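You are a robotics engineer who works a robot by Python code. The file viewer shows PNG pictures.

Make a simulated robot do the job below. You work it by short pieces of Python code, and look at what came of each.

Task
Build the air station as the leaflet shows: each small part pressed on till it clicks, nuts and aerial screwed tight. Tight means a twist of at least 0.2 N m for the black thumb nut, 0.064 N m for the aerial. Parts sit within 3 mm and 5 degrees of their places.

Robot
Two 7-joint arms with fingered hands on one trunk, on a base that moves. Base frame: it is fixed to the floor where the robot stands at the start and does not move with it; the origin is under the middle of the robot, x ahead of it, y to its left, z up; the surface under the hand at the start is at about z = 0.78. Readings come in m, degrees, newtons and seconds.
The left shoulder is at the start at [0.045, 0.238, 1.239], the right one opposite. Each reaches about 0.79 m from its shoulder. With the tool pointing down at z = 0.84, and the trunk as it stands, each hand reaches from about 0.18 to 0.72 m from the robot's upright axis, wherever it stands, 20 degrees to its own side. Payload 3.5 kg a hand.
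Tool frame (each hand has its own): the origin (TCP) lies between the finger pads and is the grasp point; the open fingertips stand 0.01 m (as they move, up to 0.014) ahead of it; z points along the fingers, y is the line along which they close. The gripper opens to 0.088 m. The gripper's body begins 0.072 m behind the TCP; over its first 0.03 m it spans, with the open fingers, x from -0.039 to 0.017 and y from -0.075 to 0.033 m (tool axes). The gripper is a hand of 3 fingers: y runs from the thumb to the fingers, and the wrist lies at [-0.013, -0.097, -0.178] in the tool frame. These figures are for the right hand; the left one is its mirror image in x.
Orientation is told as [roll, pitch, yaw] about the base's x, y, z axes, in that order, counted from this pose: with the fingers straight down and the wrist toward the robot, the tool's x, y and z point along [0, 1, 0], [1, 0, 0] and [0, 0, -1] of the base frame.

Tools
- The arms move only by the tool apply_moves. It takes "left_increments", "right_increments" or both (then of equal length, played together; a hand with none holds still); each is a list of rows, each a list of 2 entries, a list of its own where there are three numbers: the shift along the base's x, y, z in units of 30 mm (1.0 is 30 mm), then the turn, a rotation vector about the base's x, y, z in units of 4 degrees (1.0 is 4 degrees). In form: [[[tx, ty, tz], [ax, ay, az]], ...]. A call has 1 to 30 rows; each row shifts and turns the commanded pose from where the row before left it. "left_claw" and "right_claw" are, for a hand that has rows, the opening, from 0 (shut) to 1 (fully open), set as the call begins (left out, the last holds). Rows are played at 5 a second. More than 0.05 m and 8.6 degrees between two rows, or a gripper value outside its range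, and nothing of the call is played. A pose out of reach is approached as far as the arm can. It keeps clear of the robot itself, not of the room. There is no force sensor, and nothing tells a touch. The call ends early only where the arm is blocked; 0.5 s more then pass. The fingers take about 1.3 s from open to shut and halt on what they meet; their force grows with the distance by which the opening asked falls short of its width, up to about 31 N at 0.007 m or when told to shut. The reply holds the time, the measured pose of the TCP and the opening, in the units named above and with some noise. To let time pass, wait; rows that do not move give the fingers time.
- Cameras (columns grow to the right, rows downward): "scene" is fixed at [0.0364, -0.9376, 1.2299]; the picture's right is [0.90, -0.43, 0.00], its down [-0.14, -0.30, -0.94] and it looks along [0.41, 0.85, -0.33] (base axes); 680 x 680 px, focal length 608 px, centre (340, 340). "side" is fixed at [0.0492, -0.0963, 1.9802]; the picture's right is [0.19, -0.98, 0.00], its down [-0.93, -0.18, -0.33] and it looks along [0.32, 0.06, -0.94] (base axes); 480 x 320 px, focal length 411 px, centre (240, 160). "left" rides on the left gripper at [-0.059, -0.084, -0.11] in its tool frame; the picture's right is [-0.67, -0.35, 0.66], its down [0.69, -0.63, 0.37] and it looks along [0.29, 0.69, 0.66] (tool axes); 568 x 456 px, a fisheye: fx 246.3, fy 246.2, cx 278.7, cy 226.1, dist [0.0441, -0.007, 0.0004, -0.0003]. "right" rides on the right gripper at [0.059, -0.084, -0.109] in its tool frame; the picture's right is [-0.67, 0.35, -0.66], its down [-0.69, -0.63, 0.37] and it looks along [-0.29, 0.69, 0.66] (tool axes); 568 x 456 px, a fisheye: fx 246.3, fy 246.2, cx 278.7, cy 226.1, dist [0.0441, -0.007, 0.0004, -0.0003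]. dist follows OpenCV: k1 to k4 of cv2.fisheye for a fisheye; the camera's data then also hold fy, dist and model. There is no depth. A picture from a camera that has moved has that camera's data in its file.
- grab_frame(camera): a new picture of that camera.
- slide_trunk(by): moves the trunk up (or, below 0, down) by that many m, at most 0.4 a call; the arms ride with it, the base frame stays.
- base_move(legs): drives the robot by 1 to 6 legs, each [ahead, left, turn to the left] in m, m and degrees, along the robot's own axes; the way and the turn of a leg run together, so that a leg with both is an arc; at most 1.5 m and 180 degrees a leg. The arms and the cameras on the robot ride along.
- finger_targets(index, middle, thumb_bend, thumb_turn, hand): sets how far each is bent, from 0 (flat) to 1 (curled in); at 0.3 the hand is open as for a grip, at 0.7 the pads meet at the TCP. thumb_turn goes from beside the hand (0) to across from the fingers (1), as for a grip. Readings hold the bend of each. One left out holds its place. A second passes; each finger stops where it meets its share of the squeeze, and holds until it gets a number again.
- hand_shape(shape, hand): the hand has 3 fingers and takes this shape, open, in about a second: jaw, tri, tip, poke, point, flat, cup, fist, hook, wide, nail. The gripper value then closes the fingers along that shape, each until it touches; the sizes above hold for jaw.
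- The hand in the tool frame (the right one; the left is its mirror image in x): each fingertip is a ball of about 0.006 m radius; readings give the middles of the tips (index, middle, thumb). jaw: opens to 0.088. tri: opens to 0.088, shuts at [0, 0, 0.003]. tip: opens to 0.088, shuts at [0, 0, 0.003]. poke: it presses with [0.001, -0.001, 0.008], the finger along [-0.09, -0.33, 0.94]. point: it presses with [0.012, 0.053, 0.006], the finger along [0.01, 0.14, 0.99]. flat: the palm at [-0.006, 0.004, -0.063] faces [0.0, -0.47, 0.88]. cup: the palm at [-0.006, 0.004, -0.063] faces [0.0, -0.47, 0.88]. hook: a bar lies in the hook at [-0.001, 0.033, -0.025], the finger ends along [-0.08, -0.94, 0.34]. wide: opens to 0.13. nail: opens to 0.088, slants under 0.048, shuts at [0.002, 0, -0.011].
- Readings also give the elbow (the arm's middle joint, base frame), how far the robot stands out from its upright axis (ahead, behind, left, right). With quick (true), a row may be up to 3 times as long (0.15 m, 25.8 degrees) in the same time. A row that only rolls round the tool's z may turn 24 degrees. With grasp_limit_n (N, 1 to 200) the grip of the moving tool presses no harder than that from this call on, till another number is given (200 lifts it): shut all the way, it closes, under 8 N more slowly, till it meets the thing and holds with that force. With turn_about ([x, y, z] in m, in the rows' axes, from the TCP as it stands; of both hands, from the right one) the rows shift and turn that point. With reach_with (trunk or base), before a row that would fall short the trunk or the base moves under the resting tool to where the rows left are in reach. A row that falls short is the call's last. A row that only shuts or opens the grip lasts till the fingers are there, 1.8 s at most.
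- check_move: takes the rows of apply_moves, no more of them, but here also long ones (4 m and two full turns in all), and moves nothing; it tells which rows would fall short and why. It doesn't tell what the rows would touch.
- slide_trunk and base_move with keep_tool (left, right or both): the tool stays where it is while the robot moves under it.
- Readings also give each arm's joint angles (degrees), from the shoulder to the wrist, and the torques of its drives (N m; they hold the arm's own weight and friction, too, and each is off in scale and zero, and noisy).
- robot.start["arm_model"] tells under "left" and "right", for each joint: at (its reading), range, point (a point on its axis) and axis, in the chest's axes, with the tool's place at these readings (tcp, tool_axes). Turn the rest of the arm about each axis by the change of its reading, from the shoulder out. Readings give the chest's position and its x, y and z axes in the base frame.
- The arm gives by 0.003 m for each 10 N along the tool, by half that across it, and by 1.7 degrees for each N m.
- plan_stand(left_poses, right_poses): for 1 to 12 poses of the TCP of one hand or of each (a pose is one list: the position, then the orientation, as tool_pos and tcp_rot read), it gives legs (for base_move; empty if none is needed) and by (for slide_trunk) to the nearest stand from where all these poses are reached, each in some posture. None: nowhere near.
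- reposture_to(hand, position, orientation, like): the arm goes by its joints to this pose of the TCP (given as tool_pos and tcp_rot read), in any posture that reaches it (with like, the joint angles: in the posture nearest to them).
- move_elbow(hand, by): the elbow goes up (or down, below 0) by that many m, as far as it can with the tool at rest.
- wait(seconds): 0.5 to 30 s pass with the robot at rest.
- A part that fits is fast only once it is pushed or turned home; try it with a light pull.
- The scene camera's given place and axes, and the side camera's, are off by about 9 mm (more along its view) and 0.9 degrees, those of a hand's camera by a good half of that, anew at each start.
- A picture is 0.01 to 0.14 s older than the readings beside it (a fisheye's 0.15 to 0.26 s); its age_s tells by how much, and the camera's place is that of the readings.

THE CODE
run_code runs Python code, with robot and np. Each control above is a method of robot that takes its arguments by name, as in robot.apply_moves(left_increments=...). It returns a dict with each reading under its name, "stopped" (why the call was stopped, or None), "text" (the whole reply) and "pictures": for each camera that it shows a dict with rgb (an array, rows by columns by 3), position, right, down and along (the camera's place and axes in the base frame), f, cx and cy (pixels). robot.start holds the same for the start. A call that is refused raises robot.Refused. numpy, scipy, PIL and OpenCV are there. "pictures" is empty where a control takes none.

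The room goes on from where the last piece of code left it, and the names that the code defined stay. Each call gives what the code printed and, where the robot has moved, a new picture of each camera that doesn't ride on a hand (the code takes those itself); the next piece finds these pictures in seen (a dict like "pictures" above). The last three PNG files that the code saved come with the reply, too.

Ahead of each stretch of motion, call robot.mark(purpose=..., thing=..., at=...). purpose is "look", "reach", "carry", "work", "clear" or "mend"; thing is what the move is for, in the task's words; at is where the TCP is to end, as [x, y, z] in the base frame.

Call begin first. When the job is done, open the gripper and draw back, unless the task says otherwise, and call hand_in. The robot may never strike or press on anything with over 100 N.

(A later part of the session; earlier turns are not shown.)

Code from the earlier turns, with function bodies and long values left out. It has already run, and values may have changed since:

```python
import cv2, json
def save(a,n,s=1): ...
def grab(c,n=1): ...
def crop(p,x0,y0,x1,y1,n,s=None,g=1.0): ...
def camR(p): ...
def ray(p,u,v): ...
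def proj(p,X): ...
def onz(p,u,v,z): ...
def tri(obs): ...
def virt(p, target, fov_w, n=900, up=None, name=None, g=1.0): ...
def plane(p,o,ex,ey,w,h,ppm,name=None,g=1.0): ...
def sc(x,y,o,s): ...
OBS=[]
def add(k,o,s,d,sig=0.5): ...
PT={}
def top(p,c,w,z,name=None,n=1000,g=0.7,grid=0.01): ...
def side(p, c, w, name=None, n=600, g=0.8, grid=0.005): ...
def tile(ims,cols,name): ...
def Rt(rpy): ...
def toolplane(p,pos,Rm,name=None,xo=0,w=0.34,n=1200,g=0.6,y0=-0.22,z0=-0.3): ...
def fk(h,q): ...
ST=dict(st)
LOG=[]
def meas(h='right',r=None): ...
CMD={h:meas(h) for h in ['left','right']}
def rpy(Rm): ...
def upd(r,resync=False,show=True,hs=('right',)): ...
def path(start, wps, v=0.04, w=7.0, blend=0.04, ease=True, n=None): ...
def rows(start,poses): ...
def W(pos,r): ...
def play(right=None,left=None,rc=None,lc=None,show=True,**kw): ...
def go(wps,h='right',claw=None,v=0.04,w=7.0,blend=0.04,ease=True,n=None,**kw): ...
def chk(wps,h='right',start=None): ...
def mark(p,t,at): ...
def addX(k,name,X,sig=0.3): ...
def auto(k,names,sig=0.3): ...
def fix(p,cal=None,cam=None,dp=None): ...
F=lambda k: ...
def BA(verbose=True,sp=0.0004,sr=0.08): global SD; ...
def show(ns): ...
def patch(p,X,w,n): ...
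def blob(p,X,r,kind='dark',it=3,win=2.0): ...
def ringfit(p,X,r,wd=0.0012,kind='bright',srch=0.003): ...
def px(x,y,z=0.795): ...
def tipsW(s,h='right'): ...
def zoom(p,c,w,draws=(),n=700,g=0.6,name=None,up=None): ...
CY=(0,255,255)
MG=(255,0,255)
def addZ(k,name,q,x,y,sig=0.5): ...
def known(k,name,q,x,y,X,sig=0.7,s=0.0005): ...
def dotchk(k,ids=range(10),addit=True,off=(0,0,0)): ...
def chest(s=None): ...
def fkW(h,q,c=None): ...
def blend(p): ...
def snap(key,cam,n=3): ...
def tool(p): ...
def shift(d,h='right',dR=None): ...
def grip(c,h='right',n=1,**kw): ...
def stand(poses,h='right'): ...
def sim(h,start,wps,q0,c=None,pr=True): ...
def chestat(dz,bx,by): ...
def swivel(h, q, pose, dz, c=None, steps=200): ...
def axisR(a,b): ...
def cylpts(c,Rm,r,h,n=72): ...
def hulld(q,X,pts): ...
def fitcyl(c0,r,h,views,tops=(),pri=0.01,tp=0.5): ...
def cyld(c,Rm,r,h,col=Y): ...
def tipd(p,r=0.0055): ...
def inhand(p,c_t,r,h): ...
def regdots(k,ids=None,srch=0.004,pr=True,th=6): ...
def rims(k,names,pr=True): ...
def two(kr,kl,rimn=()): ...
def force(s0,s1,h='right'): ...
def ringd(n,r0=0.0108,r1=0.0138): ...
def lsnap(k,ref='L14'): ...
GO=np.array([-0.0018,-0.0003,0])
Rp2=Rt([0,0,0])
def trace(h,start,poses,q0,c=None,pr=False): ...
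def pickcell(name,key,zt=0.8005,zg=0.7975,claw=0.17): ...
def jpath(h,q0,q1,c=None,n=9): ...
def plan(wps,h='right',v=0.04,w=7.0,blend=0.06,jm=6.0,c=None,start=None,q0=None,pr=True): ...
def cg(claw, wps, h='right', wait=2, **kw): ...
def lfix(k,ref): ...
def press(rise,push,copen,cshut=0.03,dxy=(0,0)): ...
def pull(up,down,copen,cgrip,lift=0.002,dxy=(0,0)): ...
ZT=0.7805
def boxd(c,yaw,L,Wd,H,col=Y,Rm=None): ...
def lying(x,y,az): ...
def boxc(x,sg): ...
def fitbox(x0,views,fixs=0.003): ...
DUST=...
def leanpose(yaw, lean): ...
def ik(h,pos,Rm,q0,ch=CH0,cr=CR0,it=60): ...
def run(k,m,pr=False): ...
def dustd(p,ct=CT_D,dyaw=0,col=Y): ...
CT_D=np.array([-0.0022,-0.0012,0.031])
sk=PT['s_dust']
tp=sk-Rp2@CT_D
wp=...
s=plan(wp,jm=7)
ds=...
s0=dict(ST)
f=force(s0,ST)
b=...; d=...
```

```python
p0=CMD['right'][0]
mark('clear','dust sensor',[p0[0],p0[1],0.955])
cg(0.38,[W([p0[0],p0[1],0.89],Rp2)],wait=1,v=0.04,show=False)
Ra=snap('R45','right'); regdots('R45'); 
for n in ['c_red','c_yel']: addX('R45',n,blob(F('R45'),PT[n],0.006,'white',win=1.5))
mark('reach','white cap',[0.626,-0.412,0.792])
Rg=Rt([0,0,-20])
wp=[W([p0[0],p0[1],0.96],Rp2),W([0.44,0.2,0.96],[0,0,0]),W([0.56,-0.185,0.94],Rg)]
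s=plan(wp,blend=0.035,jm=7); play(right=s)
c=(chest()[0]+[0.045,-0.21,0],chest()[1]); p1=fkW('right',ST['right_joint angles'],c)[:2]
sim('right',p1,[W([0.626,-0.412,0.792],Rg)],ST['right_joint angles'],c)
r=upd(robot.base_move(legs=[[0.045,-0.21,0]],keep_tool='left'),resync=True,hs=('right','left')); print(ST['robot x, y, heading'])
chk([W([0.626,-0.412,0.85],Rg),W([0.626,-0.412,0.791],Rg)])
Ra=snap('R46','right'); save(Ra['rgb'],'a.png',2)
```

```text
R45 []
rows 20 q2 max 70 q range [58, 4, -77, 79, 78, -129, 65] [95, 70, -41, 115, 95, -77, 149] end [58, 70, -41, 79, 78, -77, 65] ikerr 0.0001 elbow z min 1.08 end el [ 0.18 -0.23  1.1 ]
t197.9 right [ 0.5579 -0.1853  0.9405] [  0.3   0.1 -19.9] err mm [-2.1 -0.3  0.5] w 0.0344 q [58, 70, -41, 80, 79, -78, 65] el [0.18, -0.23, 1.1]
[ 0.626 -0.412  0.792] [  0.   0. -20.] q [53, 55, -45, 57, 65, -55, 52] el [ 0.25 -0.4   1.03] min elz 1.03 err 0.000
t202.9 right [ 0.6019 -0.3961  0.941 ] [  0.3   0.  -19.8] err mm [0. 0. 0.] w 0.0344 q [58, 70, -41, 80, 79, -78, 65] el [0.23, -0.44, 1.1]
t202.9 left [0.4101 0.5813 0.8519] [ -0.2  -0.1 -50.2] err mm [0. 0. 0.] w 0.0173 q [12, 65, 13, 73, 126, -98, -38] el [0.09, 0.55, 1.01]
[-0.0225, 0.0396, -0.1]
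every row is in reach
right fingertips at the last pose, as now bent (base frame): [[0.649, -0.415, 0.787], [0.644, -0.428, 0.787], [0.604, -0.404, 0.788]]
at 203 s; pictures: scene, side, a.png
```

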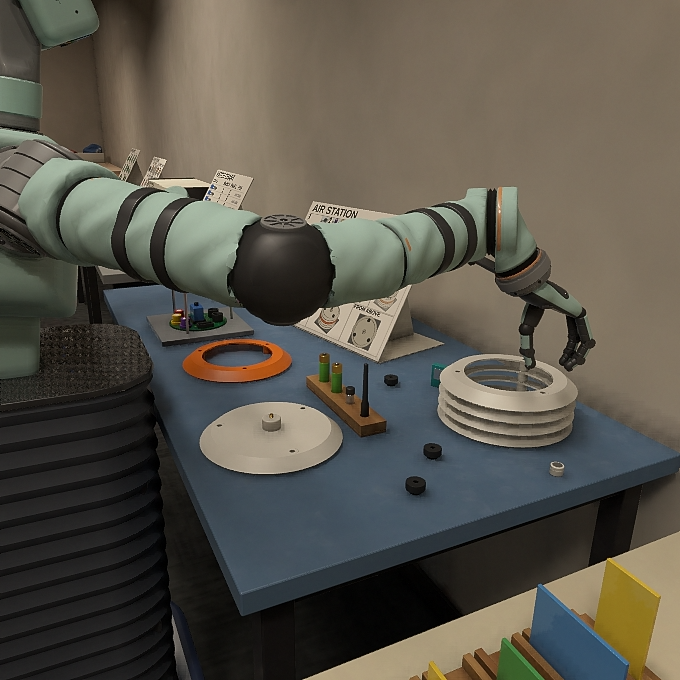

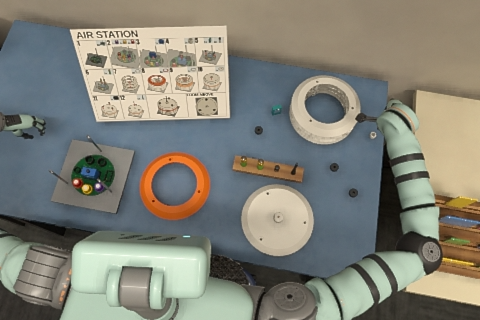

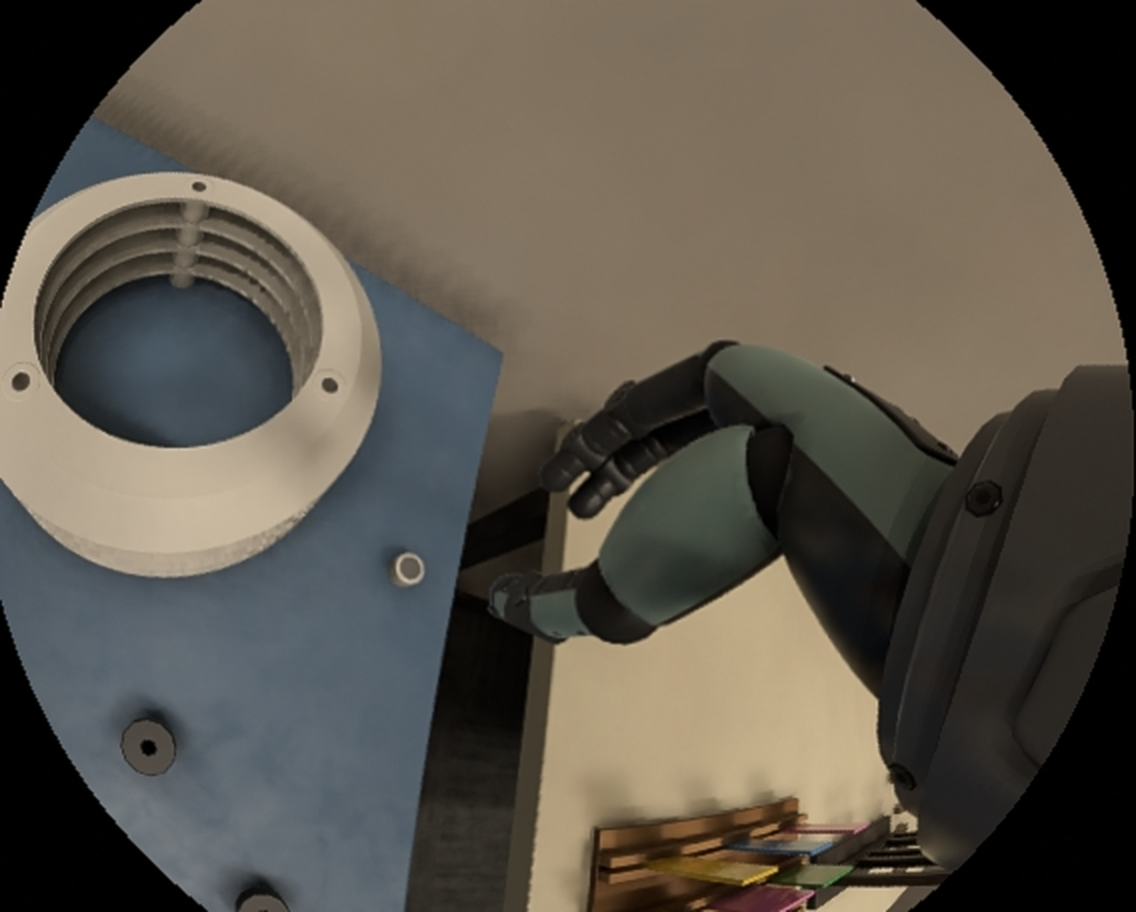

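```python
auto('R46',['wh1','wh2','wh3','nut2'])
for k in ['R46','T3','R4','R2']: 
    X=ringfit(F(k),PT['cap'],0.008,0.0009,'bright',0.003); addX(k,'cap',X,0.3); print(k,(X-PT['cap'])*1000)
BA(sp=0.0006,verbose=['R46']); show(['cap','wh1','wh2','wh3','nut1','nut2','nut3'])
tg=PT['cap']-Rg@GO
go([W([tg[0],tg[1],0.87],Rg),W([tg[0],tg[1],0.816],Rg)],v=0.025)
Ra=snap('R47','right'); X=ringfit(Ra,PT['cap'],0.008,0.0009,'bright',0.003); t,Rm=tool(Ra); e=Rm.T@(X-t); print(X,e); Sx=snap('Sx','scene')
d=cyld([X[0],X[1],ZT],np.eye(3),0.009,X[2]-ZT)+tipd(Ra)
tile([zoom(Ra,X,0.06,d,n=600)['im'],zoom(Sx,X+[0,0,0.008],0.07,d,n=600)['im']],2,'a.png')
```

```text
R46 wh1 [0.2 0.7]; wh2 [-0.2  0.3]; wh3 [-0.2  0.9]; nut2 [-0.7  0.6]
R46 [-0.137  0.959  0.   ]
T3 [0.411 0.411 0.   ]
R4 [0.274 0.411 0.   ]
R2 [0.137 0.685 0.   ]
scene [ 3.2  5.1 15.6] [-0.16  0.57 -0.64] sd [0.7 0.9 0.9]
side [ 2.3 -2.5 13.2] [ 0.3   0.17 -0.09] sd [3.4 3.7 1.3]
left [-3.9  3.3 -2.3] [-0.01 -0.21 -0.36] sd [0.5 0.5 1. ]
right [ 1.1  2.5 -1.4] [-0.27 -0.24  0.54] sd [0.4 0.4 0.6]
R46 rms 0.06 [0.  0.  0.5] [ 0.02  0.03 -0.02] []
cap [ 0.6267 -0.4125  0.7931] [0.6 0.5 0.8]
wh1 [ 0.7415 -0.2113  0.8561] [0.7 0.6 0.6]
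wh2 [ 0.6717 -0.3271  0.8561] [0.6 0.4 0.6]
wh3 [ 0.6063 -0.2085  0.8561] [0.5 0.5 0.6]
nut1 [ 0.5748 -0.06    0.7953] [0.7 0.7 0.6]
nut2 [ 0.498  -0.3057  0.7953] [0.5 0.4 0.6]
nut3 [ 0.4287 -0.37    0.7953] [0.6 0.4 0.6]
t204.9 right [ 0.6277 -0.4105  0.8141] [  0.3   0.  -19.8] err mm [ 0.1  0.4 -1.9] w 0.0344 q [54, 58, -43, 61, 66, -59, 54] el [0.25, -0.41, 1.04]
[ 0.626  -0.4106  0.7931] [-0.0009 -0.0009  0.0213]
at 205 s; pictures: scene, side, a.png
```

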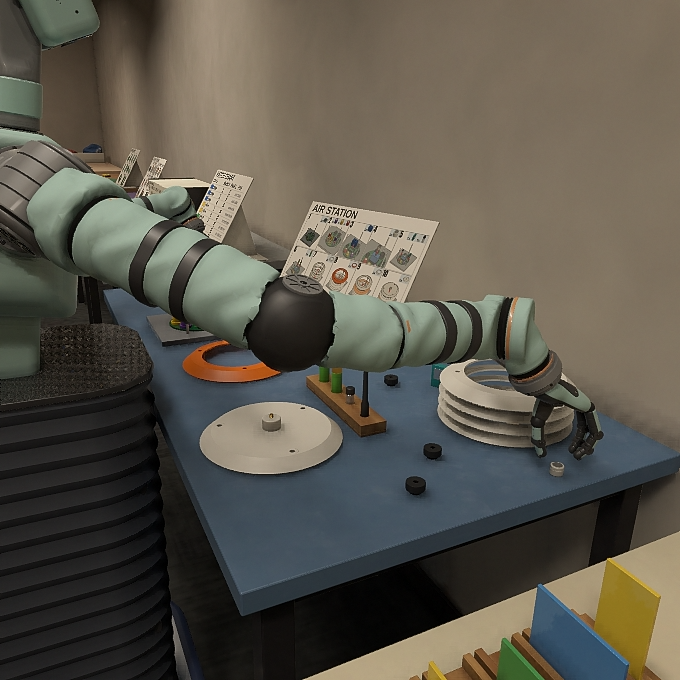

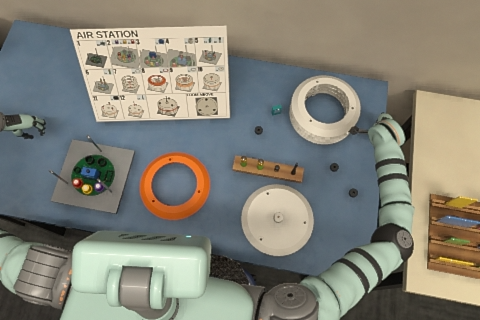

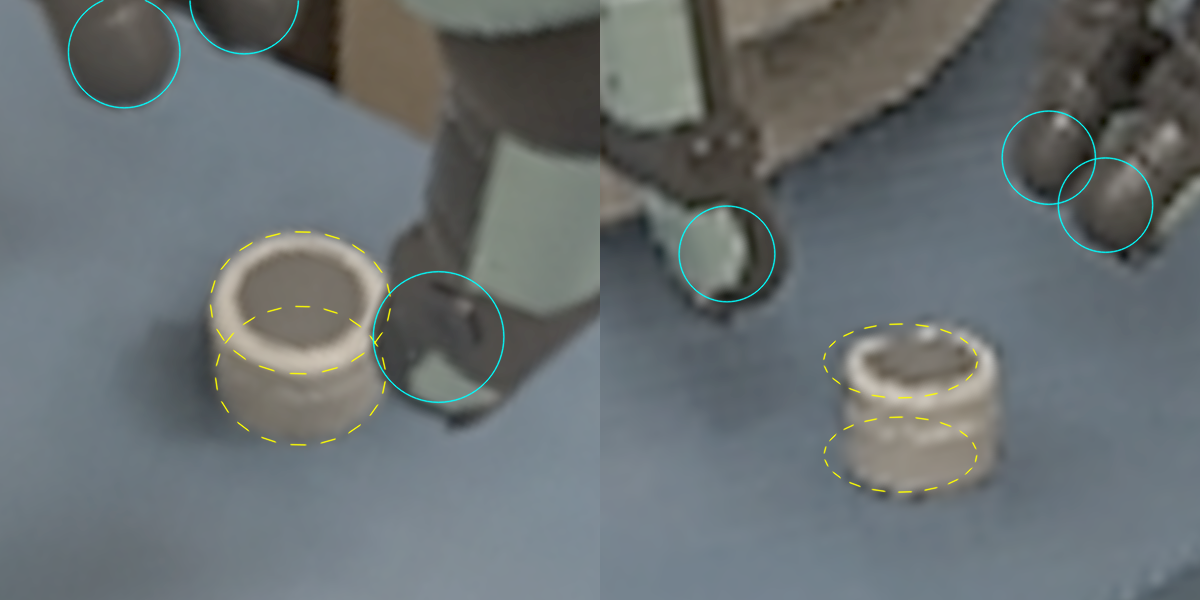

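```python
dd=Rm@(e-GO-[0.0003,-0.0003,0]); dd[2]=0.7918-t[2]; go([shift(dd)],v=0.01,show=False); grip(0.15); print(ST['right_bend'])
mark('carry','white cap',[0.335,0.402,0.846])
go([shift([0,0,0.015])],v=0.01,ease=False); print(ST['right_bend'])
Rb=snap('R48','right',2); Sx=snap('Sx','scene',2); CT_C=np.array([-0.002,-0.0003,0.0113]); d=inhand(Rb,CT_C,0.009,0.0127)
tile([zoom(Rb,tool(Rb)[0]-[0,0,0.005],0.05,d,g=0.7,n=600)['im'],zoom(Sx,meas()[0],0.06,d+tipd(Rb),n=600)['im']],2,'a.png')
```

```text
t207.8 right [ 0.6281 -0.4108  0.7919] [  0.3   0.  -19.8] err mm [ 0.5 -0.6 -1.5] w 0.0107 q [53, 55, -44, 57, 64, -56, 52] el [0.25, -0.4, 1.03]
[0.7, 0.7, 0.67, 1.0]
t208.7 right [ 0.6292 -0.409   0.8066] [  0.3   0.  -19.8] err mm [ 1.6  1.2 -1.8] w 0.0139 q [53, 56, -43, 60, 65, -58, 53] el [0.25, -0.4, 1.04]
[0.65, 0.64, 0.64, 1.0]
at 209 s; pictures: scene, side, a.png
```

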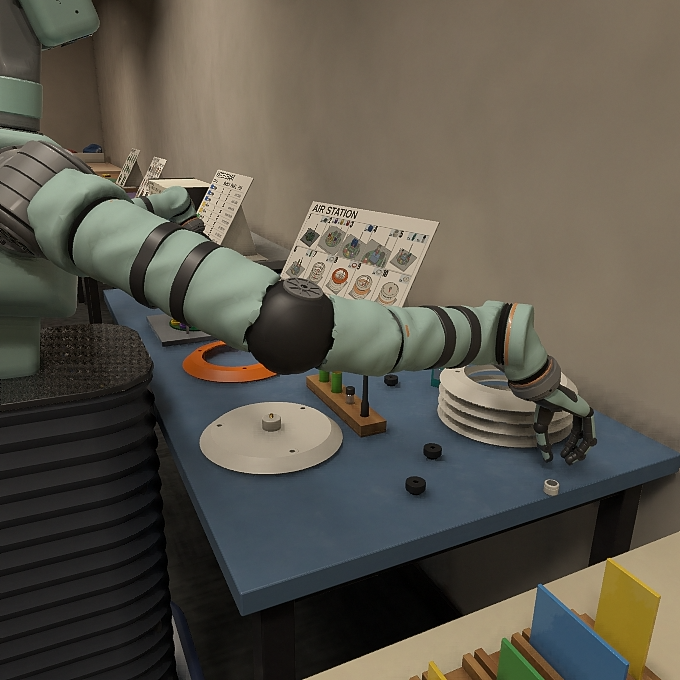

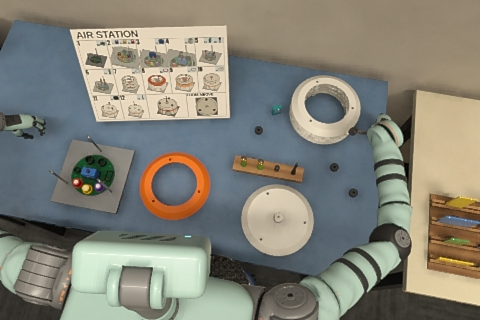

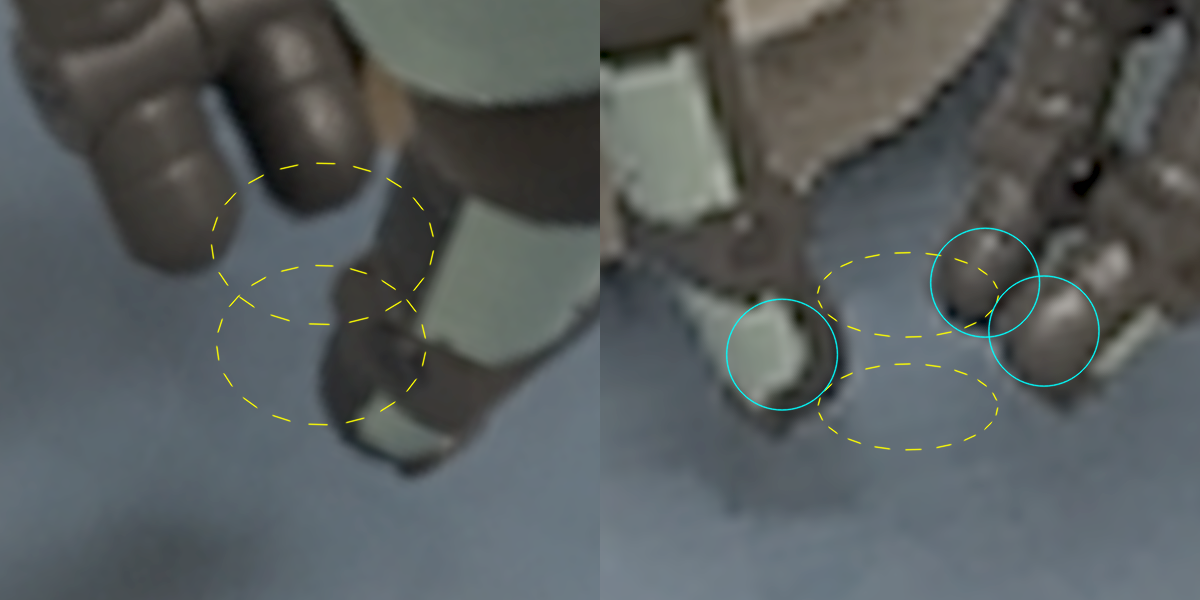

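```python
Sx=snap('Sx','scene',3); Dx=snap('Dx','side',3); Rb=snap('R48','right',3)
X=ringfit(Sx,onz(Sx,551,483,0.7931),0.008,0.0009,'bright',0.005); print(X)
tile([zoom(Sx,X,0.08,cyld([X[0],X[1],ZT],np.eye(3),0.009,0.0127),n=600)['im'],top(Dx,X,0.1,ZT,n=600),top(Sx,X,0.1,ZT,n=600),cv2.resize(Rb['rgb'],(600,482))],2,'a.png')
for l in LOG[-4:]: print(l['time'],l['right_tool_pos'],l['right_bend'],l['right_fingertips'],l['right_joint torques'])
print(force(LOG[-4],LOG[-3]),force(LOG[-4],LOG[-2]),force(LOG[-4],LOG[-1]))
```

```text
[ 0.5876 -0.4434  0.7931]
204.9 [0.6277, -0.4105, 0.8141] [0.55, 0.55, 0.55, 1.0] [[0.0045, 0.0219, 0.0026], [-0.0092, 0.0217, 0.0025], [0.0001, -0.0231, 0.0019]] [12.04, 6.14, 3.68, 1.15, -0.19, 0.42, 0.04]
206.3 [0.628, -0.4108, 0.7919] [0.55, 0.55, 0.55, 1.0] [[0.0045, 0.0219, 0.0026], [-0.0092, 0.0217, 0.0025], [0.0001, -0.0231, 0.0019]] [11.88, 6.2, 3.64, 1.26, -0.14, 0.41, 0.03]
207.8 [0.6281, -0.4108, 0.7919] [0.7, 0.7, 0.67, 1.0] [[0.0041, 0.0084, 0.0022], [-0.0083, 0.008, 0.0004], [0.0, -0.005, 0.0002]] [12.04, 6.64, 3.49, 1.3, -0.08, 0.41, 0.01]
208.7 [0.6292, -0.409, 0.8066] [0.65, 0.64, 0.64, 1.0] [[0.0046, 0.0122, 0.0035], [-0.0083, 0.0117, 0.0028], [-0.0002, -0.0136, 0.0028]] [12.5, 6.82, 3.98, 1.62, -0.15, 0.25, 0.0]
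[ 1.0759 -0.268  -0.4757] [ 2.298  -0.2769 -1.5168] [ 3.701  -0.7992 -3.2074]
at 209 s; pictures: a.png
```

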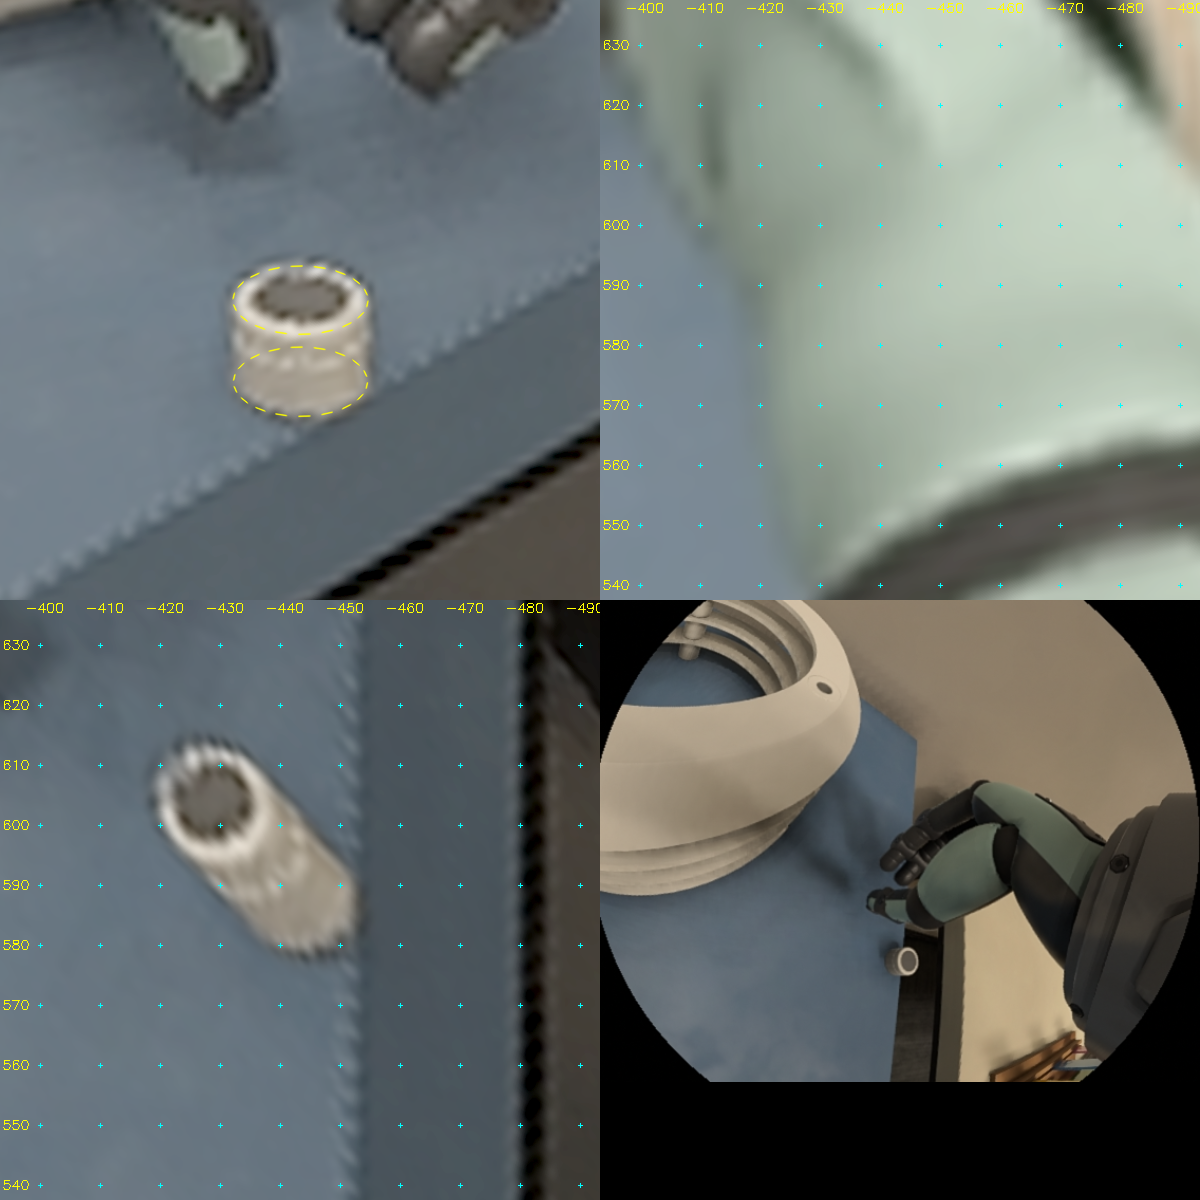

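```python
Xh=ringfit(Rb,X,0.008,0.0009,'bright',0.004); print(Xh)
OBS[:]=[(o[0],'cap_old',*o[2:]) if o[1]=='cap' else o for o in OBS]; PT['cap_old']=PT['cap']; PT['cap']=X.copy()
for yaw in (-70,-80,-90):
    Rg=Rt([0,0,yaw]); tg=X-Rg@GO; wp=[W([0.615,-0.42,0.825],[0,0,-30]),W([tg[0],tg[1],0.825],Rg),W([tg[0],tg[1],0.7912],Rg)]
    sim('right',CMD['right'],wp[1:],ST['right_joint angles']); chk(wp)
```

```text
[ 0.5883 -0.4431  0.7931]
[ 0.589 -0.443  0.825] [  0.   0. -70.] q [56, 53, -41, 61, 61, -98, 116] el [ 0.26 -0.39  1.04] min elz 1.04 err 0.000
[ 0.589 -0.443  0.791] [  0.   0. -70.] q [55, 50, -43, 56, 58, -92, 115] el [ 0.26 -0.38  1.02] min elz 1.02 err 0.000
every row is in reach
right fingertips at the last pose, as now bent (base frame): [[0.598, -0.453, 0.787], [0.585, -0.458, 0.787], [0.585, -0.43, 0.788]]
[ 0.589 -0.443  0.825] [  0.   0. -80.] q [58, 49, -40, 55, 62, -105, 125] el [ 0.28 -0.37  1.03] min elz 1.03 err 0.000
[ 0.589 -0.443  0.791] [  0.   0. -80.] q [58, 47, -42, 50, 58, -98, 123] el [ 0.28 -0.36  1.02] min elz 1.02 err 0.000
every row is in reach
right fingertips at the last pose, as now bent (base frame): [[0.597, -0.455, 0.787], [0.583, -0.457, 0.787], [0.587, -0.43, 0.788]]
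[ 0.589 -0.444  0.825] [  0.   0. -90.] q [62, 45, -39, 47, 63, -110, 133] el [ 0.29 -0.35  1.04] min elz 1.03 err 0.000
[ 0.589 -0.444  0.791] [  0.   0. -90.] q [62, 42, -42, 40, 59, -102, 130] el [ 0.3  -0.34  1.03] min elz 1.03 err 0.000
every row is in reach
right fingertips at the last pose, as now bent (base frame): [[0.595, -0.456, 0.787], [0.581, -0.456, 0.787], [0.59, -0.43, 0.788]]
at 209 s; pictures: scene, side
```

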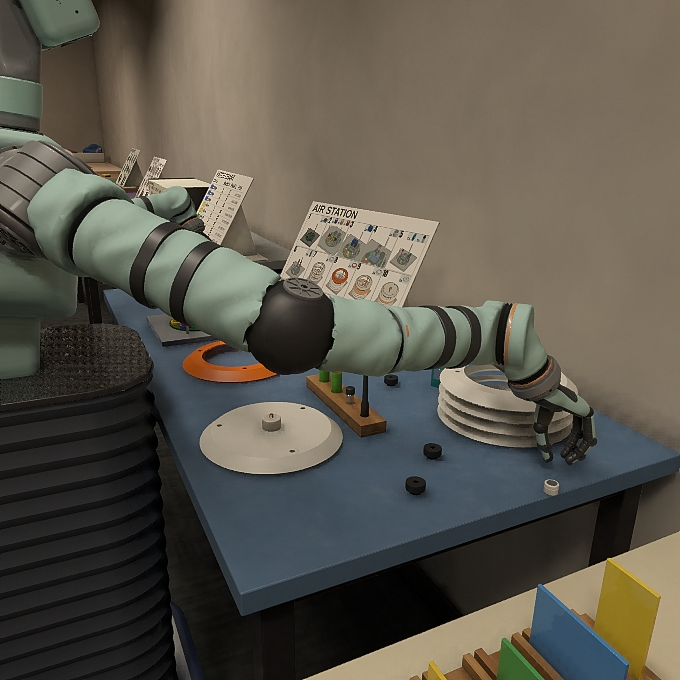

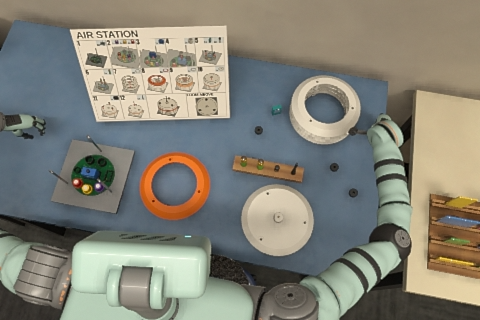

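```python
def ft(i,m=None,t=None,h='right',show=True):
    r=robot.finger_targets(index=float(i),middle=float(i if m is None else m),thumb_bend=float(i if t is None else t),hand=h); upd(r,show=False)
    if show: print('t%.1f'%ST['time'],'bend',ST[h+'_bend'],ST[h+'_fingertips'],ST[h+'_gripper_width'])
    return r
Rg=Rt([0,0,-80]); tg=X-Rg@GO
mark('mend','white cap',[tg[0],tg[1],0.7912])
go([W([0.62,-0.415,0.822],[0,0,-28]),W([tg[0],tg[1],0.824],[0,0,-75]),W([tg[0],tg[1],0.812],Rg)],v=0.02,blend=0.008)
ft(0.57)
Ra=snap('R49','right'); Xh=ringfit(Ra,X,0.008,0.0009,'bright',0.003); t,Rm=tool(Ra); e=Rm.T@(Xh-t); print(Xh,e,Rm.T@(X-t)); Sx=snap('Sx','scene')
d=cyld([X[0],X[1],ZT],np.eye(3),0.009,X[2]-ZT)+tipd(Ra)
tile([zoom(Ra,X+[0,0,0.006],0.07,d)['im'],zoom(Sx,X+[0,0,0.008],0.07,d)['im']],2,'a.png')
```

```text
t211.4 right [ 0.5904 -0.4433  0.8122] [ -0.2  -0.2 -80.1] err mm [1.  0.1 0.2] w 0.0139 q [58, 49, -42, 54, 61, -103, 125] el [0.27, -0.37, 1.03]
t212.3 bend [0.57, 0.56, 0.57, 1.0] [[0.0051, 0.0215, 0.003], [-0.0084, 0.0214, 0.0032], [-0.0014, -0.0219, 0.003]] 0.0282
[ 0.587  -0.4431  0.7931] [-0.0023 -0.0003  0.0189] [-0.0018  0.      0.0189]
at 212 s; pictures: scene, side, a.png
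```

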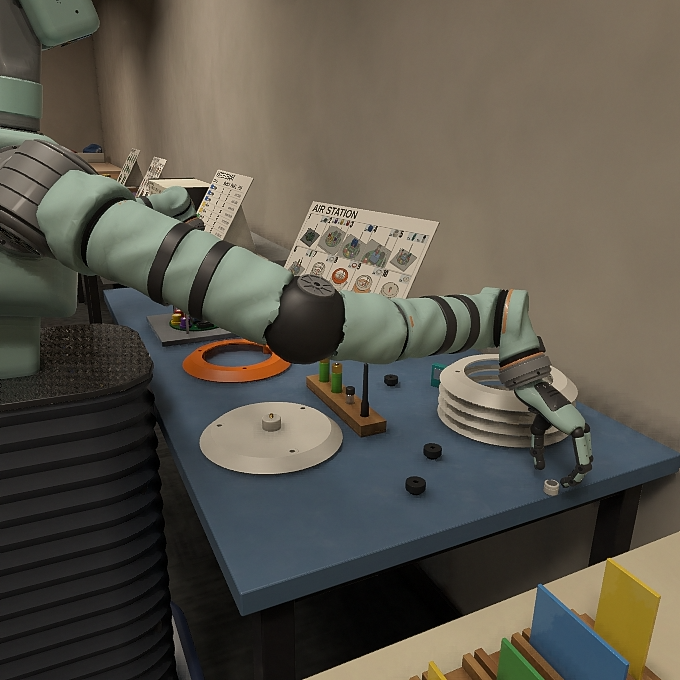

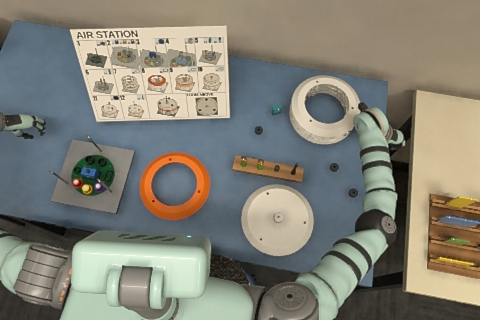

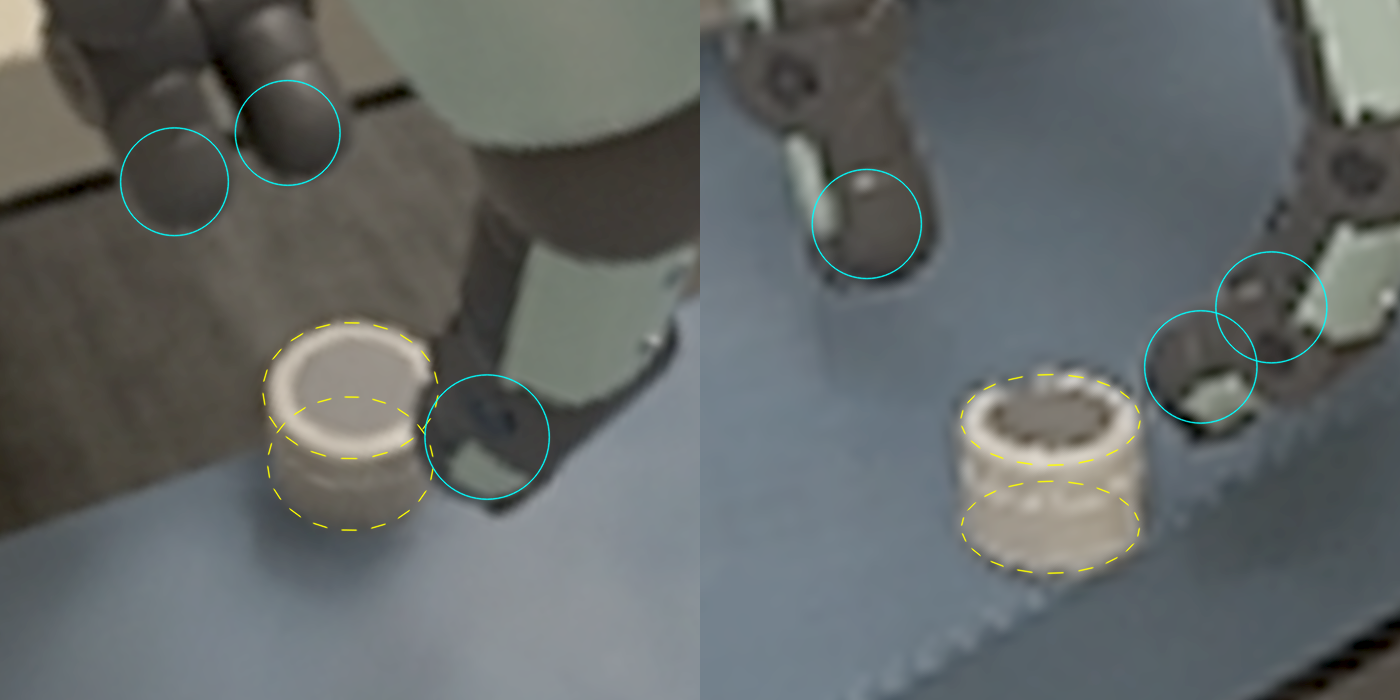

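```python
dd=Rm@np.array([-0.0007,-0.0005,0]); dd[2]=0.7911-t[2]; s0=dict(ST); go([shift(dd)],v=0.008); print(force(s0,ST))
ft(0.63)
Ra=snap('R50','right',2); Sx=snap('Sx','scene',2); d=cyld([X[0],X[1],ZT],np.eye(3),0.009,X[2]-ZT)+tipd(Ra)
tile([zoom(Ra,X,0.05,d,n=600)['im'],zoom(Sx,X,0.05,d,n=600)['im']],2,'a.png')
```

```text
t213.6 right [ 0.5883 -0.444   0.7903] [ -0.2  -0.1 -80. ] err mm [-0.3 -1.  -0.8] w 0.0282 q [57, 48, -43, 52, 59, -99, 124] el [0.27, -0.37, 1.02]
[ 0.3353  0.328  -0.5267]
t214.5 bend [0.63, 0.63, 0.63, 1.0] [[0.0052, 0.0138, 0.0034], [-0.009, 0.0134, 0.0029], [0.0, -0.0144, 0.003]] 0.0134
at 215 s; pictures: scene, side, a.png
```

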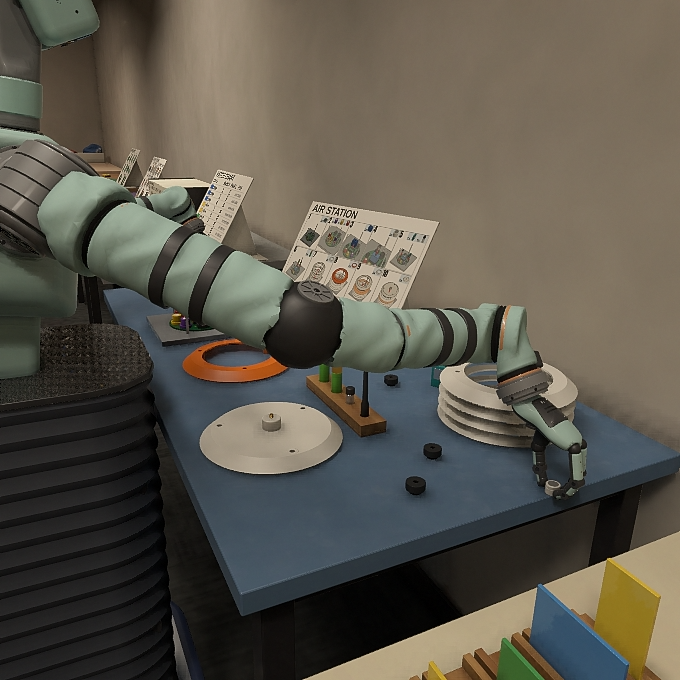

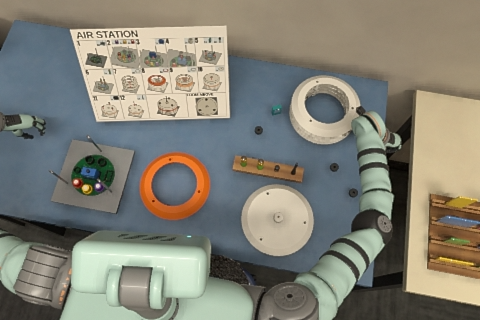

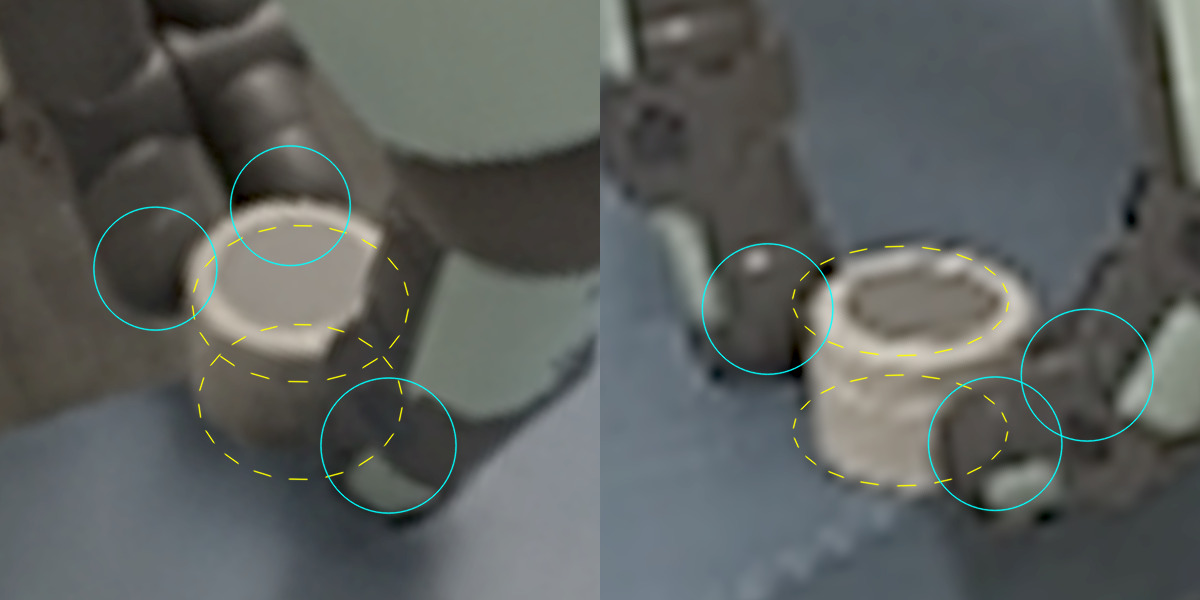

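```python
import inspect
print(ST['right_bend'],ST['right_fingertips'],ST['right_gripper_width'])
mark('reach','white cap',CMD['right'][0])
s0=dict(ST)
ft(0.655)
print(force(s0,ST).round(1))
p=snap('R51','right')
t,Rm=tool(p)
q=zoom(p,t+Rm@np.array([-0.002,0,0.003]),0.07,[inhand(p,(-0.002,0,0.010),0.009,0.0127)][0]+tipd(p),name='a.png')
save(p['rgb'],'b.png')
```

```text
[0.63, 0.63, 0.63, 1.0] [[0.0052, 0.0138, 0.0034], [-0.009, 0.0134, 0.0029], [0.0, -0.0144, 0.003]] 0.0134
t215.8 bend [0.67, 0.67, 0.63, 1.0] [[0.0049, 0.0097, 0.0032], [-0.0091, 0.0104, 0.0033], [-0.001, -0.0125, 0.0034]] 0.0087
[ 0.7 -0.3  0. ]
at 216 s; pictures: scene, side, a.png, b.png
```

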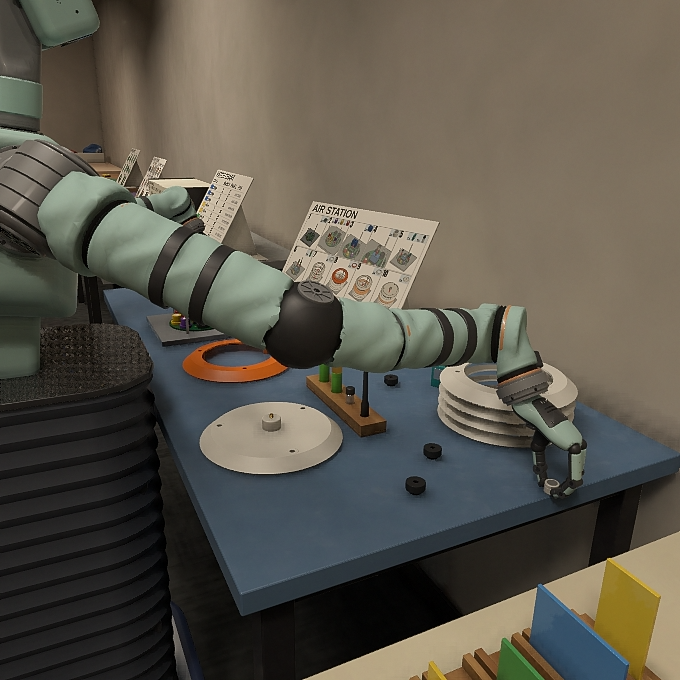

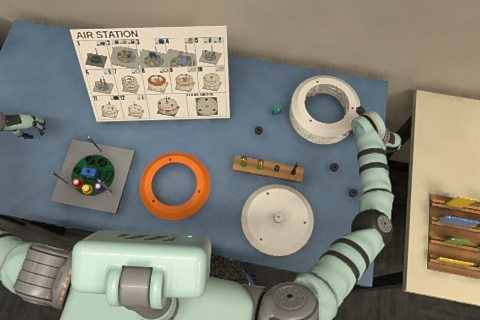

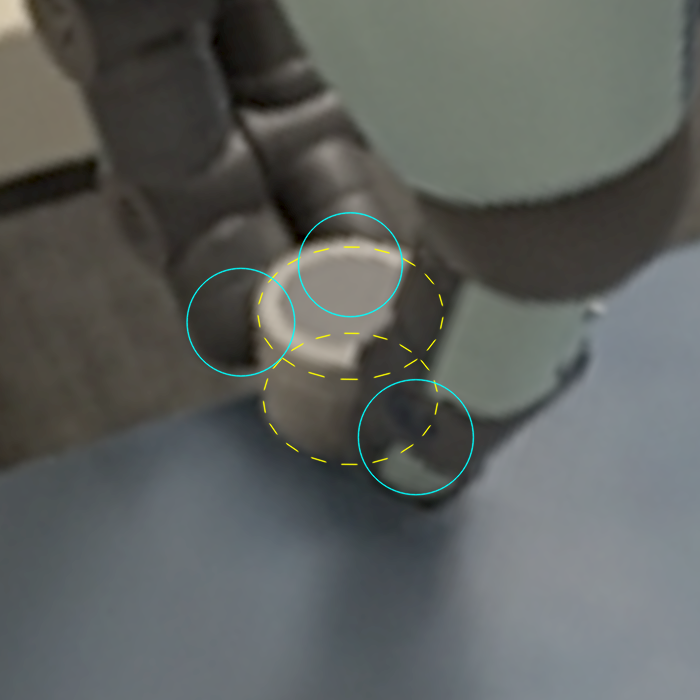

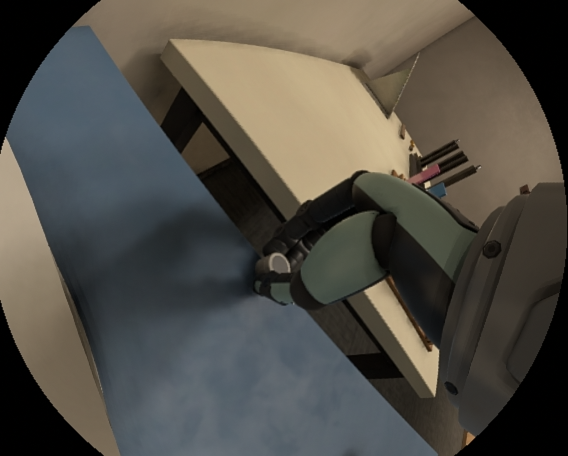

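```python
ps=snap('S51','scene',5)
a=zoom(ps,np.array([0.588,-0.445,0.79]),0.08,[],n=700)['im']
p=F('R51'); t,Rm=tool(p)
b=zoom(p,t+Rm@np.array([-0.002,0,0.003]),0.05,[],n=700)['im']
p0=F('R50'); t,Rm=tool(p0)
c=zoom(p0,t+Rm@np.array([-0.002,0,0.003]),0.05,[],n=700)['im']
tile([a,b],2,'a.png'); save(c,'b.png')
```

```text
at 216 s; pictures: a.png, b.png
```

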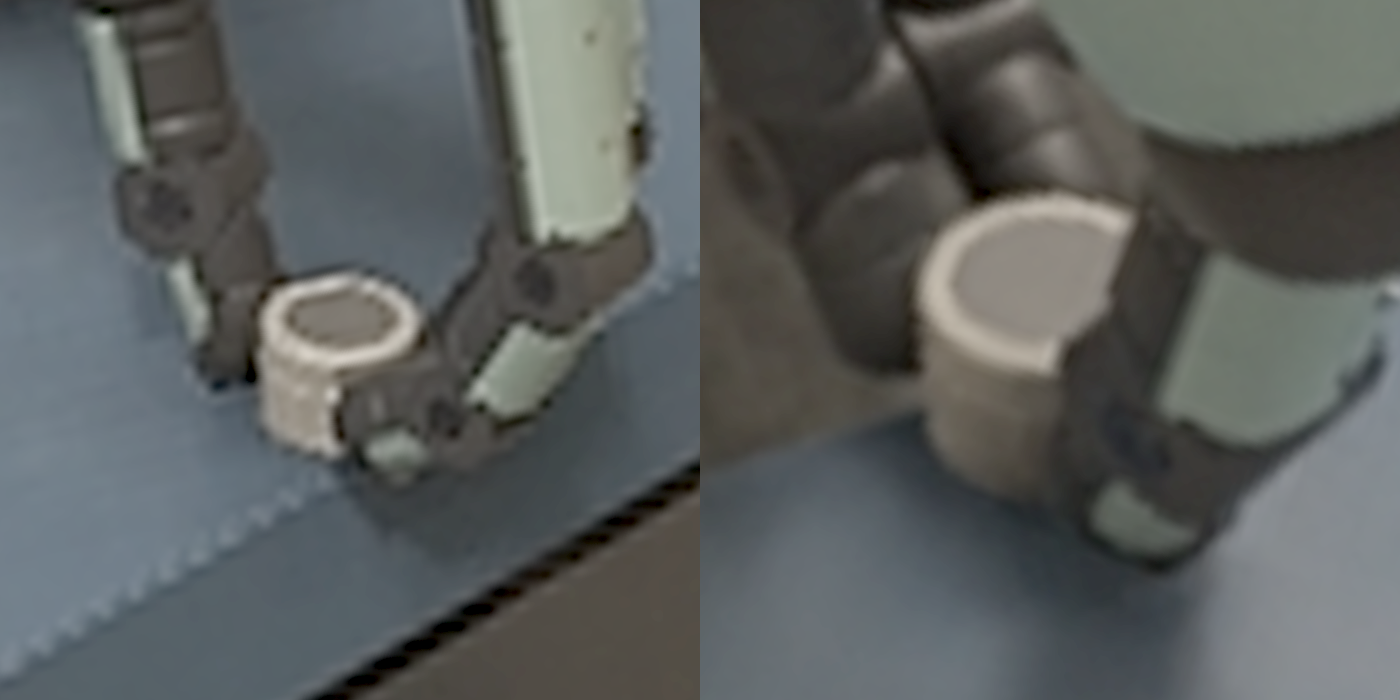

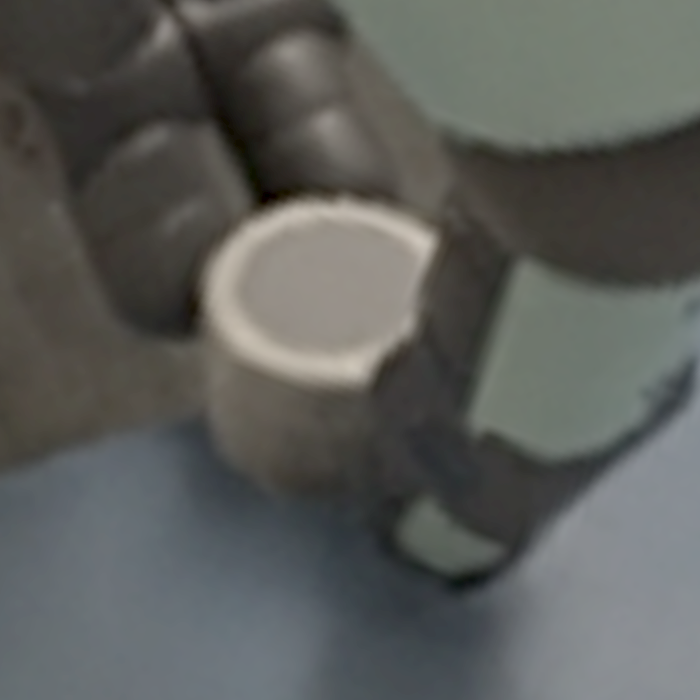

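```python
mark('carry','white cap',(0.57,-0.41,0.81))
go([shift([0,0.001,0.004]),shift([-0.018,0.034,0.018])],v=0.008,blend=0.004)
print(ST['right_bend'],ST['right_fingertips'])
p=snap('R52','right'); ps=snap('S52','scene',5)
t,Rm=tool(p)
a=zoom(ps,t,0.06,[],n=700)['im']
b=zoom(p,t+Rm@np.array([-0.002,0,0.003]),0.05,inhand(p,(-0.002,0,0.010),0.009,0.0127),n=700)['im']
tile([a,b],2,'a.png')
```

```text
t217.7 right [ 0.5699 -0.4088  0.8097] [ -0.2  -0.2 -80. ] err mm [-0.7  0.2  0.6] w 0.0086 q [54, 51, -42, 66, 66, -112, 136] el [0.26, -0.38, 1.02]
[0.67, 0.67, 0.63, 1.0] [[0.0049, 0.0097, 0.0032], [-0.0091, 0.0104, 0.0033], [-0.001, -0.0125, 0.0034]]
at 218 s; pictures: scene, side, a.png
```

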